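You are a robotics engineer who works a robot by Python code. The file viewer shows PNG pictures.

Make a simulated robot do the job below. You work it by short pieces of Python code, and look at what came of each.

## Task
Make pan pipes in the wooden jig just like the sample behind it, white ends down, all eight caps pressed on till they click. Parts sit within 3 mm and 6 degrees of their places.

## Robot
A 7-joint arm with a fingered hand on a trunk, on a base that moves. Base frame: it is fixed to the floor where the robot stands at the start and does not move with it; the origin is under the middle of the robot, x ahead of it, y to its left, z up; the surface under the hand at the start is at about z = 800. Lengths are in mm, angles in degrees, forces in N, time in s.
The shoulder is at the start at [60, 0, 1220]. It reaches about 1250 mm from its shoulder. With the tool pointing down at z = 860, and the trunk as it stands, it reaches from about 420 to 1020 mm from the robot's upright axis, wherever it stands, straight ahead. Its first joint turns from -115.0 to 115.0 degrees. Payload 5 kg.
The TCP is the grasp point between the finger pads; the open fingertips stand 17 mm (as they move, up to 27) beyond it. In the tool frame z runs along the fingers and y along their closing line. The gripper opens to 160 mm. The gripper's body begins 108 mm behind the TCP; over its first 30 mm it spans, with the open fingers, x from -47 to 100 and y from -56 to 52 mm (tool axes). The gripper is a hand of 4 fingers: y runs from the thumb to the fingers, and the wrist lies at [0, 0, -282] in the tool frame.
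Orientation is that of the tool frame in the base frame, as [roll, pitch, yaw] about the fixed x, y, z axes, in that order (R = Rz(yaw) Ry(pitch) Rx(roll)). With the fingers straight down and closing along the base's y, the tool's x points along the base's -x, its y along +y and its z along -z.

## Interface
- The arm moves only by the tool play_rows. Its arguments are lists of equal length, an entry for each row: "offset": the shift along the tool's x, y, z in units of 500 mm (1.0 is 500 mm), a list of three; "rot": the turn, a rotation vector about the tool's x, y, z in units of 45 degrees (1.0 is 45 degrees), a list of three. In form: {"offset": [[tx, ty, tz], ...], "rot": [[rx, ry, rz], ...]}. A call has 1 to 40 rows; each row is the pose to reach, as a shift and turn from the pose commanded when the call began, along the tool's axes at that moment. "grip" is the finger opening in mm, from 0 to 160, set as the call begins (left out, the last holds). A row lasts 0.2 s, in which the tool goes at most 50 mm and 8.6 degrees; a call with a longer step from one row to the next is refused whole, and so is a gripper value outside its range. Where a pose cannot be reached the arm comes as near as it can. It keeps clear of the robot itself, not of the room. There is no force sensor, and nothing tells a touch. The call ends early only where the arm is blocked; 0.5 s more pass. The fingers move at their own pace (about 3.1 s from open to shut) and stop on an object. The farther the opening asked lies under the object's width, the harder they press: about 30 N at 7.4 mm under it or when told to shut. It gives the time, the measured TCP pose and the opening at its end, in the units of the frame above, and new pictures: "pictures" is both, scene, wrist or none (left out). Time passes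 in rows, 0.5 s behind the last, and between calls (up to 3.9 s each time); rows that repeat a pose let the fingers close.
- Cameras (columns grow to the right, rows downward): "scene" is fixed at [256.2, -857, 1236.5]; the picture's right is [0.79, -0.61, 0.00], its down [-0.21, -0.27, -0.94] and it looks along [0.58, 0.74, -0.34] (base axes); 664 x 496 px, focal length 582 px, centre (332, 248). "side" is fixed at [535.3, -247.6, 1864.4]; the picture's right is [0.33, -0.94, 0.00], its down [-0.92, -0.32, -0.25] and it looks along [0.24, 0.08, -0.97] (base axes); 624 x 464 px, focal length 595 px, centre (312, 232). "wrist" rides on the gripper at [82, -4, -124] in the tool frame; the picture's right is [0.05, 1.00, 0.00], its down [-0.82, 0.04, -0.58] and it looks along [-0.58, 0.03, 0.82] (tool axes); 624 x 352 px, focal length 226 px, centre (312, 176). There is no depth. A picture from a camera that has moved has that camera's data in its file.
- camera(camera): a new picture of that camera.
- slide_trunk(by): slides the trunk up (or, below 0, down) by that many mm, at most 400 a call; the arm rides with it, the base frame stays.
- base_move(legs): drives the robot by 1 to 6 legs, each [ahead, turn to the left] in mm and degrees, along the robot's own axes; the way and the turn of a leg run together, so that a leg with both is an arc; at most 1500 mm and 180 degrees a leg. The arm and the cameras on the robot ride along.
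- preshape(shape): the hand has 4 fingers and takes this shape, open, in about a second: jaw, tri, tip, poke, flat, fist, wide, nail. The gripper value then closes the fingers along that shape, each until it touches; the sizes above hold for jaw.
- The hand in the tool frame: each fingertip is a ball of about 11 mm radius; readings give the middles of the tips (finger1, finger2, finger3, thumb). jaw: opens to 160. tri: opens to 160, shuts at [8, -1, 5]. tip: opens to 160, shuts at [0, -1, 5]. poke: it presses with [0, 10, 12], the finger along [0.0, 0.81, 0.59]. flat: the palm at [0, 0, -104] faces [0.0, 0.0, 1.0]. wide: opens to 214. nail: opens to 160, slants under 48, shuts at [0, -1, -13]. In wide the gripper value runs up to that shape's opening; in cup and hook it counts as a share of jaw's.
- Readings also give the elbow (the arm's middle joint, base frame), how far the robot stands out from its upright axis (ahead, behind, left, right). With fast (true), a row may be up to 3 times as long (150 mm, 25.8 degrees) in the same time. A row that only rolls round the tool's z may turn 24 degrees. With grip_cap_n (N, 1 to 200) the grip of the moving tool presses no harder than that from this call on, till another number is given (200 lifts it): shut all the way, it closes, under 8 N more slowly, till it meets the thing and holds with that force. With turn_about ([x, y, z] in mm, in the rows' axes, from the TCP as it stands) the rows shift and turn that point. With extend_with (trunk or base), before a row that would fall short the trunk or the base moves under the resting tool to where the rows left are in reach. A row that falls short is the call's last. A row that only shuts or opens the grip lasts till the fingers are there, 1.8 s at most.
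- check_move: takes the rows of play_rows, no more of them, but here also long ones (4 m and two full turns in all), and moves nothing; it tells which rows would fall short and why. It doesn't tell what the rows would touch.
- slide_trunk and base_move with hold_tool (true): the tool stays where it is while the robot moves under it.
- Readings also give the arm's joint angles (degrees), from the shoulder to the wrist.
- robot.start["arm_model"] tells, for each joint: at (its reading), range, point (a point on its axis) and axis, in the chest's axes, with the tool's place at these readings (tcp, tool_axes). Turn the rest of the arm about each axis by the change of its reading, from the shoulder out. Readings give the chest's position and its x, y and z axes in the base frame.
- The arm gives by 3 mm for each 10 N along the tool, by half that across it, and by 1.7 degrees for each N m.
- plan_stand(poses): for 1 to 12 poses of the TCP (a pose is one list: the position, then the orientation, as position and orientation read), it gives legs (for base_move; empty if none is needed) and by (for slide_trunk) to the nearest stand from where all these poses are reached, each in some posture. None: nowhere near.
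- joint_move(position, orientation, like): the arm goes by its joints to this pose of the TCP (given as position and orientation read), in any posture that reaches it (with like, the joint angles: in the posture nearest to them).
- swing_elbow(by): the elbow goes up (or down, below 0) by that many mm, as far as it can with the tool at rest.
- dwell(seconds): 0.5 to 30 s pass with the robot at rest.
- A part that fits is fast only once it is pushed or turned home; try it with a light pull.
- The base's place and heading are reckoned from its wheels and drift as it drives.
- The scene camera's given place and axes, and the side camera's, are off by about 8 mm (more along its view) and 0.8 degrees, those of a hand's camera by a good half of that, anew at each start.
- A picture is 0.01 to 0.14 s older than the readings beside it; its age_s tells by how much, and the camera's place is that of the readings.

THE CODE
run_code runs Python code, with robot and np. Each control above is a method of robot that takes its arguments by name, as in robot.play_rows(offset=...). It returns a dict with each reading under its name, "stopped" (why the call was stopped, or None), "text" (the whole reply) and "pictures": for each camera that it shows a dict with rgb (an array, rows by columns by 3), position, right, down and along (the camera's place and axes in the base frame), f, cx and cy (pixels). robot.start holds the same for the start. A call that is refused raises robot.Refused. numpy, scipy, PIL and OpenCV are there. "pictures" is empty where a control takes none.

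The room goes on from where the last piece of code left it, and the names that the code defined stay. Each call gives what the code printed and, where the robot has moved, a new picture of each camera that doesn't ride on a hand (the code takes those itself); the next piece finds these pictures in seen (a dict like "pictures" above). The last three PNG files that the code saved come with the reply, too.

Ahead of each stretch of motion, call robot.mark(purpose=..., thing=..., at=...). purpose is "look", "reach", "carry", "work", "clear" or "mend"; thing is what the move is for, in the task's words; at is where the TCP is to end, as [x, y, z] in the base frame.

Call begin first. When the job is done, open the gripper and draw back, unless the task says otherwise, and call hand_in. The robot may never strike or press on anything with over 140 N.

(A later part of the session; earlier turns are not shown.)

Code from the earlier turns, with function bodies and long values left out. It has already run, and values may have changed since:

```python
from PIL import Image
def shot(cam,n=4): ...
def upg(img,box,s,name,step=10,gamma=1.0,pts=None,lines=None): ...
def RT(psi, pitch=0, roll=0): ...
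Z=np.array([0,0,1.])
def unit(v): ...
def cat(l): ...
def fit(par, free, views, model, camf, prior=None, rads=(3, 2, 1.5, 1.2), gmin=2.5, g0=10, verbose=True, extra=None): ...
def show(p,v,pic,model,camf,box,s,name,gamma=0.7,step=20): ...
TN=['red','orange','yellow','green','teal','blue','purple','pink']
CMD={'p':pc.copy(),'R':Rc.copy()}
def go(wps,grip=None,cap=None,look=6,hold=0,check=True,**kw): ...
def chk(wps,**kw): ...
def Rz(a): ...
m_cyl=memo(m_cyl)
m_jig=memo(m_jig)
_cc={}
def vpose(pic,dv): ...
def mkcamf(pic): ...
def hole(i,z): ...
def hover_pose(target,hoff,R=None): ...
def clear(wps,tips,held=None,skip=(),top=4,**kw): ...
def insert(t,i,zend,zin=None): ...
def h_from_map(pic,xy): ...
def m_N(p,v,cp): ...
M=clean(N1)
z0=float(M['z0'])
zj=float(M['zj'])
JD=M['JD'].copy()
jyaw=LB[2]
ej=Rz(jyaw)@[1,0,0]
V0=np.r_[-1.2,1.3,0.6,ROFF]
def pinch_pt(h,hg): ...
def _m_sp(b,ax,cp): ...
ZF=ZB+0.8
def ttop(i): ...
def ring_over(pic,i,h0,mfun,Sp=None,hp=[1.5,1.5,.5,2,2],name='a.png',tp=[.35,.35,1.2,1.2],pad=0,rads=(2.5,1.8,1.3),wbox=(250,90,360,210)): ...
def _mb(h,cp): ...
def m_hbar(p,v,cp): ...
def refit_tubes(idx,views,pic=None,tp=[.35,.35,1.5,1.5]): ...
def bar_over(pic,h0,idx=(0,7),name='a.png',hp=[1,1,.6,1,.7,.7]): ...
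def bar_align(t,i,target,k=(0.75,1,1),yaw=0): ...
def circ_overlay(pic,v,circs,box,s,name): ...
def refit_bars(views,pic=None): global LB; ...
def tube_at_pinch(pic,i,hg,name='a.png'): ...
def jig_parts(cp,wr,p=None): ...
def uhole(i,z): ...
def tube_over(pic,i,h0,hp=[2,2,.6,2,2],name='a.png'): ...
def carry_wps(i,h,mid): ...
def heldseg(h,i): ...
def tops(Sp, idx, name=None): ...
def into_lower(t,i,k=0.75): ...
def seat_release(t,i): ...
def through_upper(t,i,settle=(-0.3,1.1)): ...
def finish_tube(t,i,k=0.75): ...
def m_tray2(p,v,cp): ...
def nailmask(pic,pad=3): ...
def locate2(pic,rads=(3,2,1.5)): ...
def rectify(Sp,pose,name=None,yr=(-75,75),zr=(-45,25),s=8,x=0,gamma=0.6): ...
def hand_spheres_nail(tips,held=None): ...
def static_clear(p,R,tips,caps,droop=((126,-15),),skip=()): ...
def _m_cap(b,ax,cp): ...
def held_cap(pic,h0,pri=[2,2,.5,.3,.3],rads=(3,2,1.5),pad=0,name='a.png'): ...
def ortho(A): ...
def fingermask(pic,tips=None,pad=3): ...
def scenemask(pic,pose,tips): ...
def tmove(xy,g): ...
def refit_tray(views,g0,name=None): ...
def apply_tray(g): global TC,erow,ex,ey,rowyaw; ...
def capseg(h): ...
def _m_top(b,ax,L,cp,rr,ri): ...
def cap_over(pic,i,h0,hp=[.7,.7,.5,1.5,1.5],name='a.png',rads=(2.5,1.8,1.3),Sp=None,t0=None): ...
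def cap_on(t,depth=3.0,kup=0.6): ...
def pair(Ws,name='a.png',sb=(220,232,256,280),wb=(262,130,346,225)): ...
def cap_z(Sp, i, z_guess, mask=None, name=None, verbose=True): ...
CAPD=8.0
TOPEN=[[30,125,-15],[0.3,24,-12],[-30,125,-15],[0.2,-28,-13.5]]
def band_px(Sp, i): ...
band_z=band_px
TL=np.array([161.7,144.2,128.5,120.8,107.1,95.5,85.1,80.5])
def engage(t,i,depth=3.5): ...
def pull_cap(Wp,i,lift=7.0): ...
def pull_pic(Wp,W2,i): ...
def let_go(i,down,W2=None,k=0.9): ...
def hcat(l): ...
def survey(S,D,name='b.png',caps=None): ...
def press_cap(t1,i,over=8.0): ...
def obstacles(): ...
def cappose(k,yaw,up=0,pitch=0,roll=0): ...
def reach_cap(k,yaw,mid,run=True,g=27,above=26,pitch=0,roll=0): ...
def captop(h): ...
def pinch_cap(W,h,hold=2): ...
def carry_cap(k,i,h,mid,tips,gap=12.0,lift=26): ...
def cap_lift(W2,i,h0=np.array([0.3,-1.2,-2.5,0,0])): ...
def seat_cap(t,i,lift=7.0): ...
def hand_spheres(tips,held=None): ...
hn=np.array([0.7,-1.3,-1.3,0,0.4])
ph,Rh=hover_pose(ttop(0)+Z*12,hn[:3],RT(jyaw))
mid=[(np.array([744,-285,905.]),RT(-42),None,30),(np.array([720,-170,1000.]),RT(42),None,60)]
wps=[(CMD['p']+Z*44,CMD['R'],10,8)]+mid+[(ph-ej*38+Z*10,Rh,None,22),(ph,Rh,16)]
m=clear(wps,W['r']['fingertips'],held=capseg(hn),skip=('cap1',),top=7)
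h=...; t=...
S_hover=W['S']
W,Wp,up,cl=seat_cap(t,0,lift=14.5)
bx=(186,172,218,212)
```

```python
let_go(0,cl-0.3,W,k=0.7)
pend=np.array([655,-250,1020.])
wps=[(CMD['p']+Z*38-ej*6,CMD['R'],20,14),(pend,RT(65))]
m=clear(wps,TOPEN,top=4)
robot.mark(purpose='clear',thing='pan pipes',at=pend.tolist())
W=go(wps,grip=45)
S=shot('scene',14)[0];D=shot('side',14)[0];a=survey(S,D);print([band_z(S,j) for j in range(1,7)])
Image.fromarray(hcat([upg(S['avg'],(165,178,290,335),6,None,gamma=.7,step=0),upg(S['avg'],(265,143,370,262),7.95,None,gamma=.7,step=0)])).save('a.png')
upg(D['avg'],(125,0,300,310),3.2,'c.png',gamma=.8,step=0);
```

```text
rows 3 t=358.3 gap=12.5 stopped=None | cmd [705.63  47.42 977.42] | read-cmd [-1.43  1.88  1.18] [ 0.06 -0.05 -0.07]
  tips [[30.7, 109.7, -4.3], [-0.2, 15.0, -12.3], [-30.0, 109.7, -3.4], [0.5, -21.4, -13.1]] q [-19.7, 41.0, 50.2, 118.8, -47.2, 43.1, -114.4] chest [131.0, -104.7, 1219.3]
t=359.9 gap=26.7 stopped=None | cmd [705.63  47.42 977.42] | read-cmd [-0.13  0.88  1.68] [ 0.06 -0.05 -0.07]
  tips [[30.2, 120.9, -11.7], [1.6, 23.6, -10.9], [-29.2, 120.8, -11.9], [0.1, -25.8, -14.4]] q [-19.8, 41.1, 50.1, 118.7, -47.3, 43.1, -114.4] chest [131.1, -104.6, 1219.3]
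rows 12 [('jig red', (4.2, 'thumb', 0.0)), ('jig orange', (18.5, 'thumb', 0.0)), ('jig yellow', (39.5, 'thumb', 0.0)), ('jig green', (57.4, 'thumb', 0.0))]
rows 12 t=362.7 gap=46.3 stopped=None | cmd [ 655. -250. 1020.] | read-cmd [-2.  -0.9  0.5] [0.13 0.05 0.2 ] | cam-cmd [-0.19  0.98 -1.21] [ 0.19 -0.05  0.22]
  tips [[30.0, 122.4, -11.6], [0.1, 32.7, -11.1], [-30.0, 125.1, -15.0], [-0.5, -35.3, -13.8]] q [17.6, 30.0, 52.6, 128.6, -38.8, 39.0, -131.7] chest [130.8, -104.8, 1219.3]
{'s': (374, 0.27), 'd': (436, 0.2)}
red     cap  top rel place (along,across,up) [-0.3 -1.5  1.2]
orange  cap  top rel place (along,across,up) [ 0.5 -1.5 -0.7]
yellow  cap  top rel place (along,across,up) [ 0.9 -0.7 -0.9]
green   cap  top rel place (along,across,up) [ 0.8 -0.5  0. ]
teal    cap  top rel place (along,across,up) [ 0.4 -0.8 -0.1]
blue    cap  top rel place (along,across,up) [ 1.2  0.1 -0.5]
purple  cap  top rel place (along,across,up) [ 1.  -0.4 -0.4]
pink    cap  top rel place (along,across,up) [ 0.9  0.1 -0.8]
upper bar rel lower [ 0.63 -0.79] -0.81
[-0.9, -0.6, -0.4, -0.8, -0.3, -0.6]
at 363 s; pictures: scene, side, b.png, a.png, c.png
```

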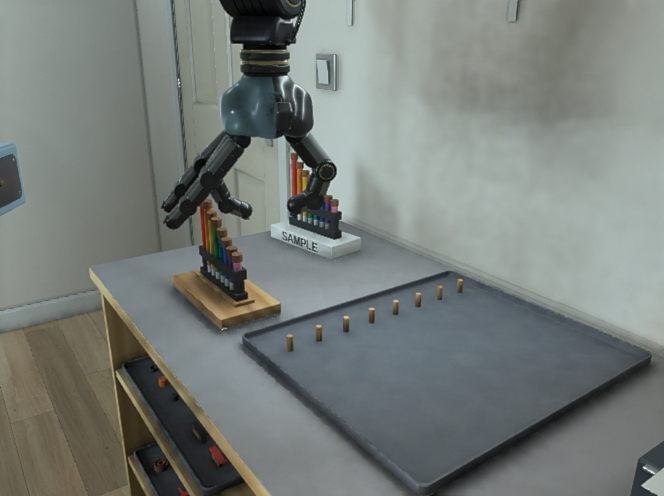

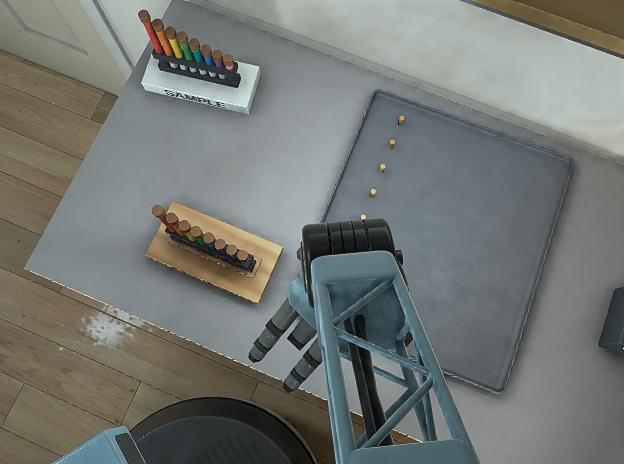

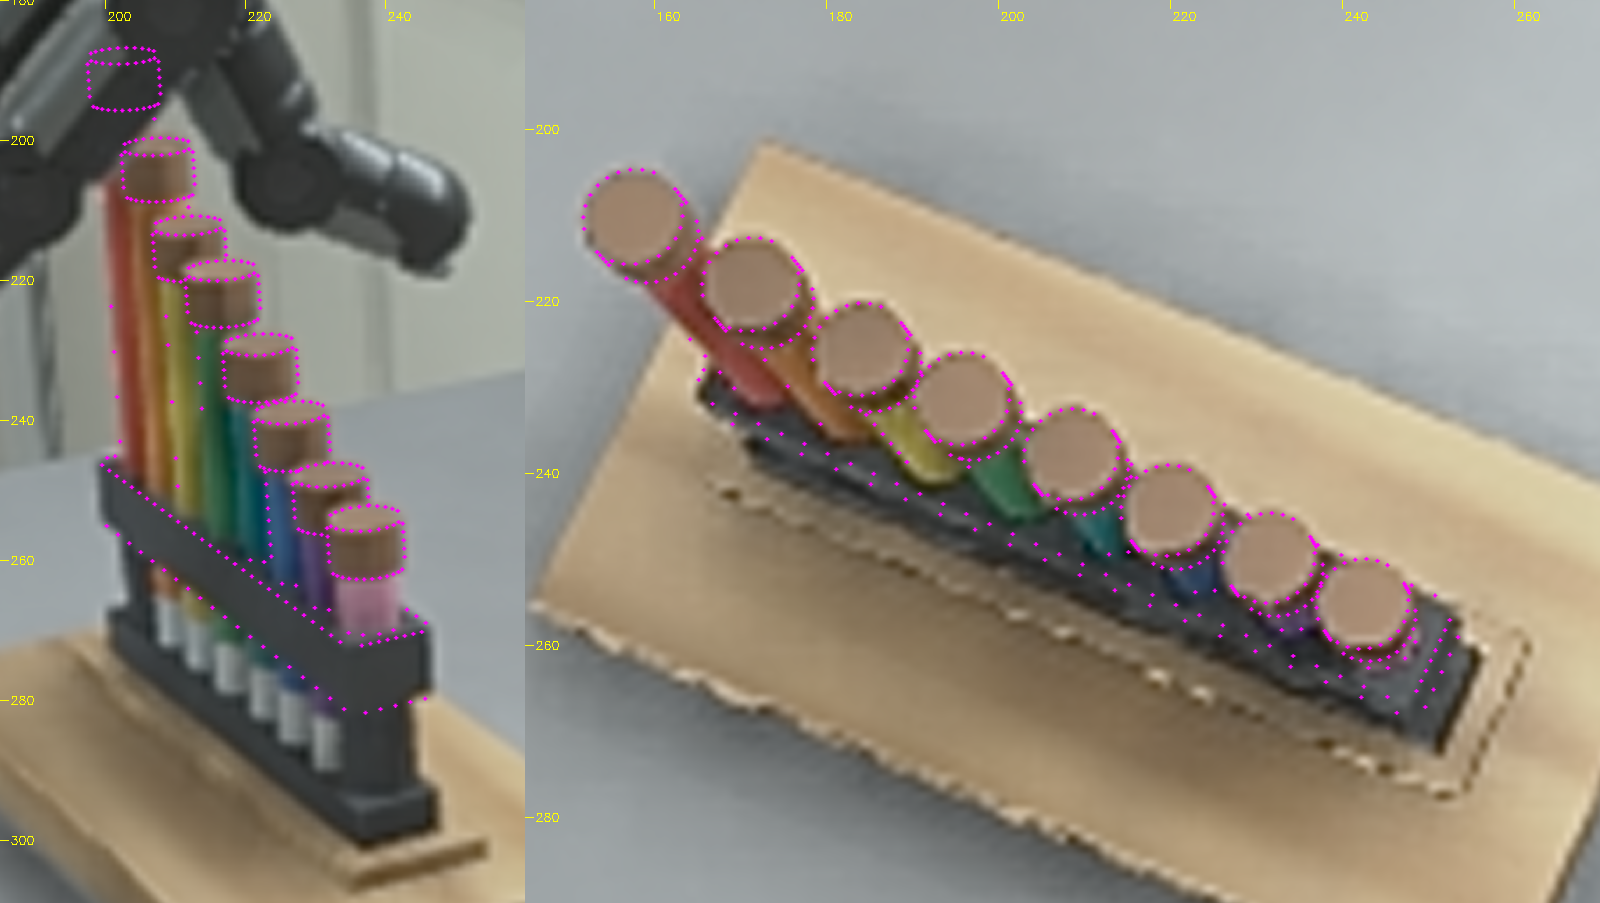

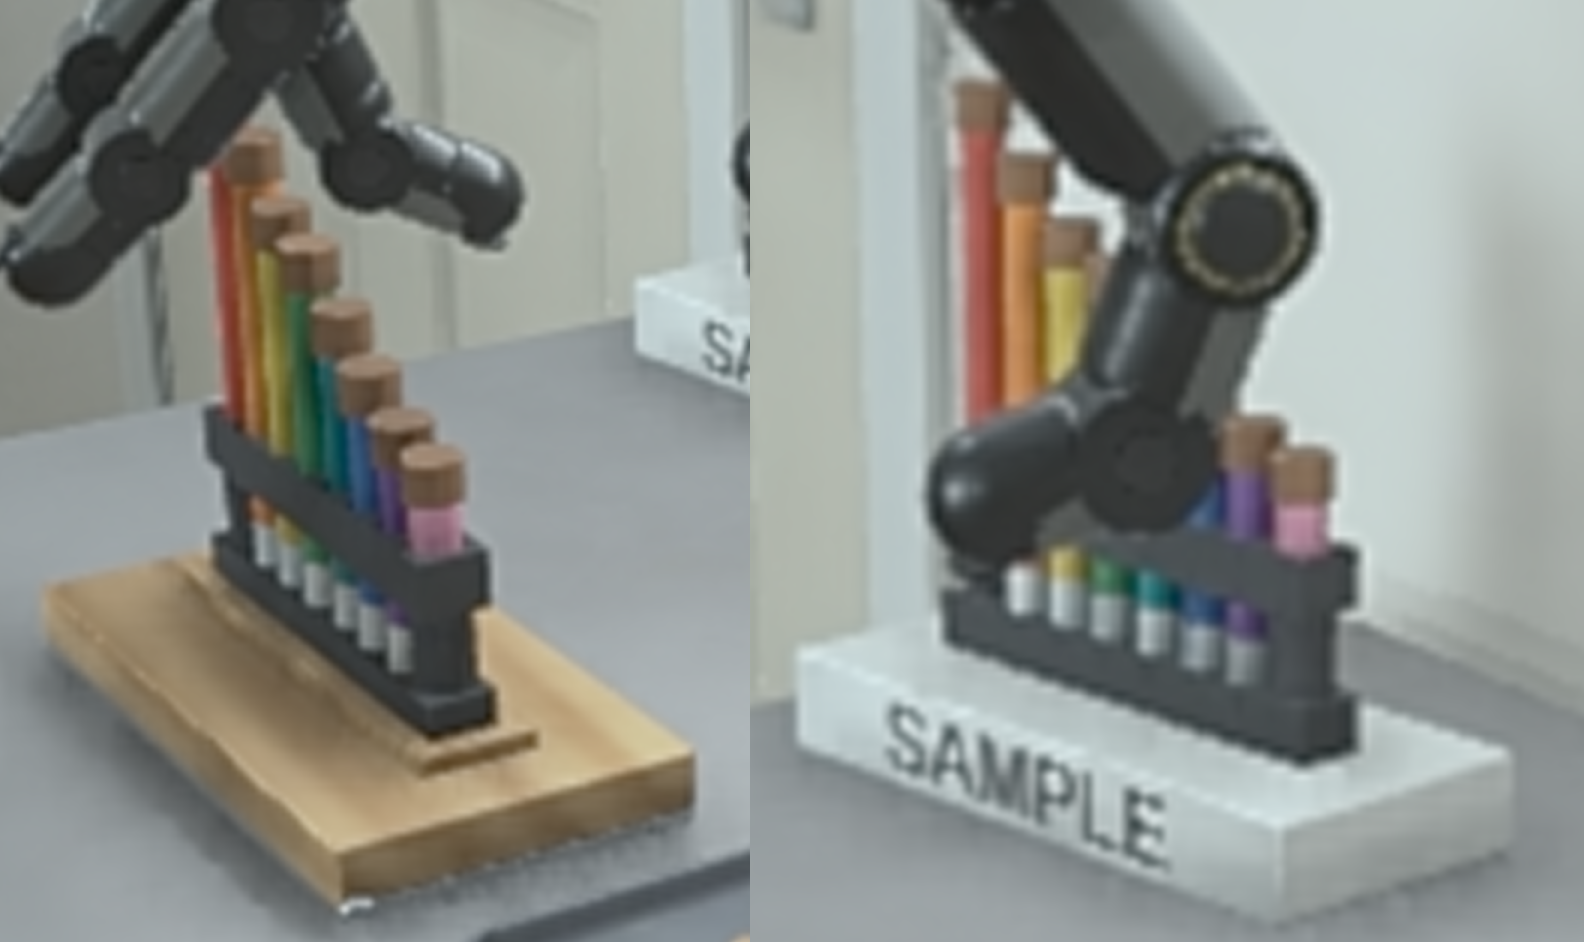

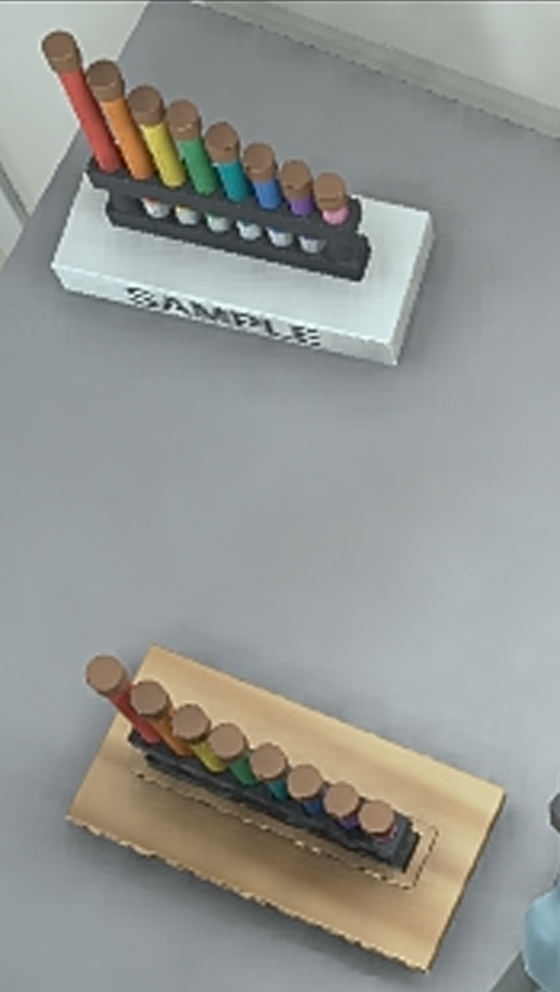

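```python
Wf,_=shot('wrist',14);Wf['cmd']=(CMD['p'].copy(),CMD['R'].copy());Wf['r']=W['r'];Wf['mask']=nailmask(Wf,1);_cc.clear()
Sm=dict(S);Sm['mask']=scenemask(S,vpose(Wf,V0),W['r']['fingertips']);Rj=Rz(jyaw)
def modf(p,v,cp):
    l=[];s=[]
    if v=='w':
        a=m_jig(M['jig'],zj,JD,inner=False);l+=a[0];s+=a[1]
        for xy in M['txy']: a=m_cyl([*xy,z0],Z,24,4.5,cp);l+=a[0];s+=a[1]
    for i in range(8):
        b=hole(i,ZF);top=hole(i,ZF+TL[i])+Rj@p['t'][i];ax=unit((top-b)[None])[0]
        a=_m_cap(top-ax*CAPD,ax,cp);l+=a[0];s+=a[1];s.append(('cyl',b,top,7))
    return (*cat(l),s)
cf=mkcamf(Wf);t0=a['t'].copy();t0[0,2]=0
af=fit({'v':V0,'t':t0},['v','t'],{'w':Wf,'s':Sm,'d':dict(D,mask=None)},modf,cf,{'v':(V0,[1.5,1.5,1.5,.3,.3,.3]),'t':(np.zeros((8,3)),np.tile([3,3,3.],(8,1)))},rads=(2.5,1.8,1.2))
for i in range(8): print('%-7s'%TN[i],af['t'][i].round(1),'+-',af['_sd']['t'][i].round(1))
q=cf(af,'w').proj(np.array([hole(0,995),hole(7,830)]));print(q)
x0,y0=q.min(0)-[35,25];x1,y1=q.max(0)+[35,25];y1=min(y1,352);s=min(800/(y1-y0),600/(x1-x0))
Image.fromarray(hcat([upg(Wf['avg'],(x0,y0,x1,y1),s,None,gamma=.7,step=20),show(af,'w',Wf,modf,cf,(x0,y0,x1,y1),s,None)])).save('a.png')
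```

```text
{'w': (589, 0.22), 's': (246, 0.28), 'd': (333, 0.2)}
red     [ 0.3 -1.5 -0.5] +- [0.2 0.1 0.3]
orange  [ 0.4 -1.5 -0.6] +- [0.2 0.1 0.2]
yellow  [ 0.9 -0.7 -0.8] +- [0.2 0.1 0.2]
green   [ 0.7 -0.4  0.1] +- [0.2 0.1 0.2]
teal    [ 0.3 -0.8 -0.2] +- [0.2 0.1 0.2]
blue    [ 1.   0.1 -0.5] +- [0.2 0.1 0.2]
purple  [ 0.9 -0.4 -0.4] +- [0.2 0.1 0.2]
pink    [ 0.9  0.1 -0.6] +- [0.2 0.1 0.2]
[[349.31 326.45]
 [322.12 189.54]]
at 363 s; pictures: a.png
```

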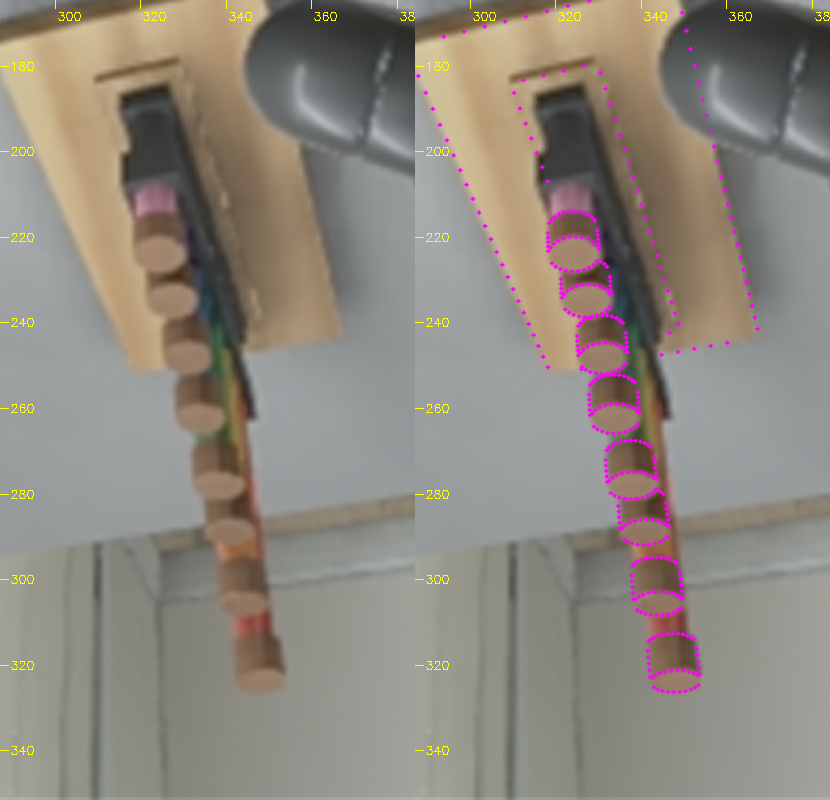

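Request:
hand_in()

```text
Handed in.
```

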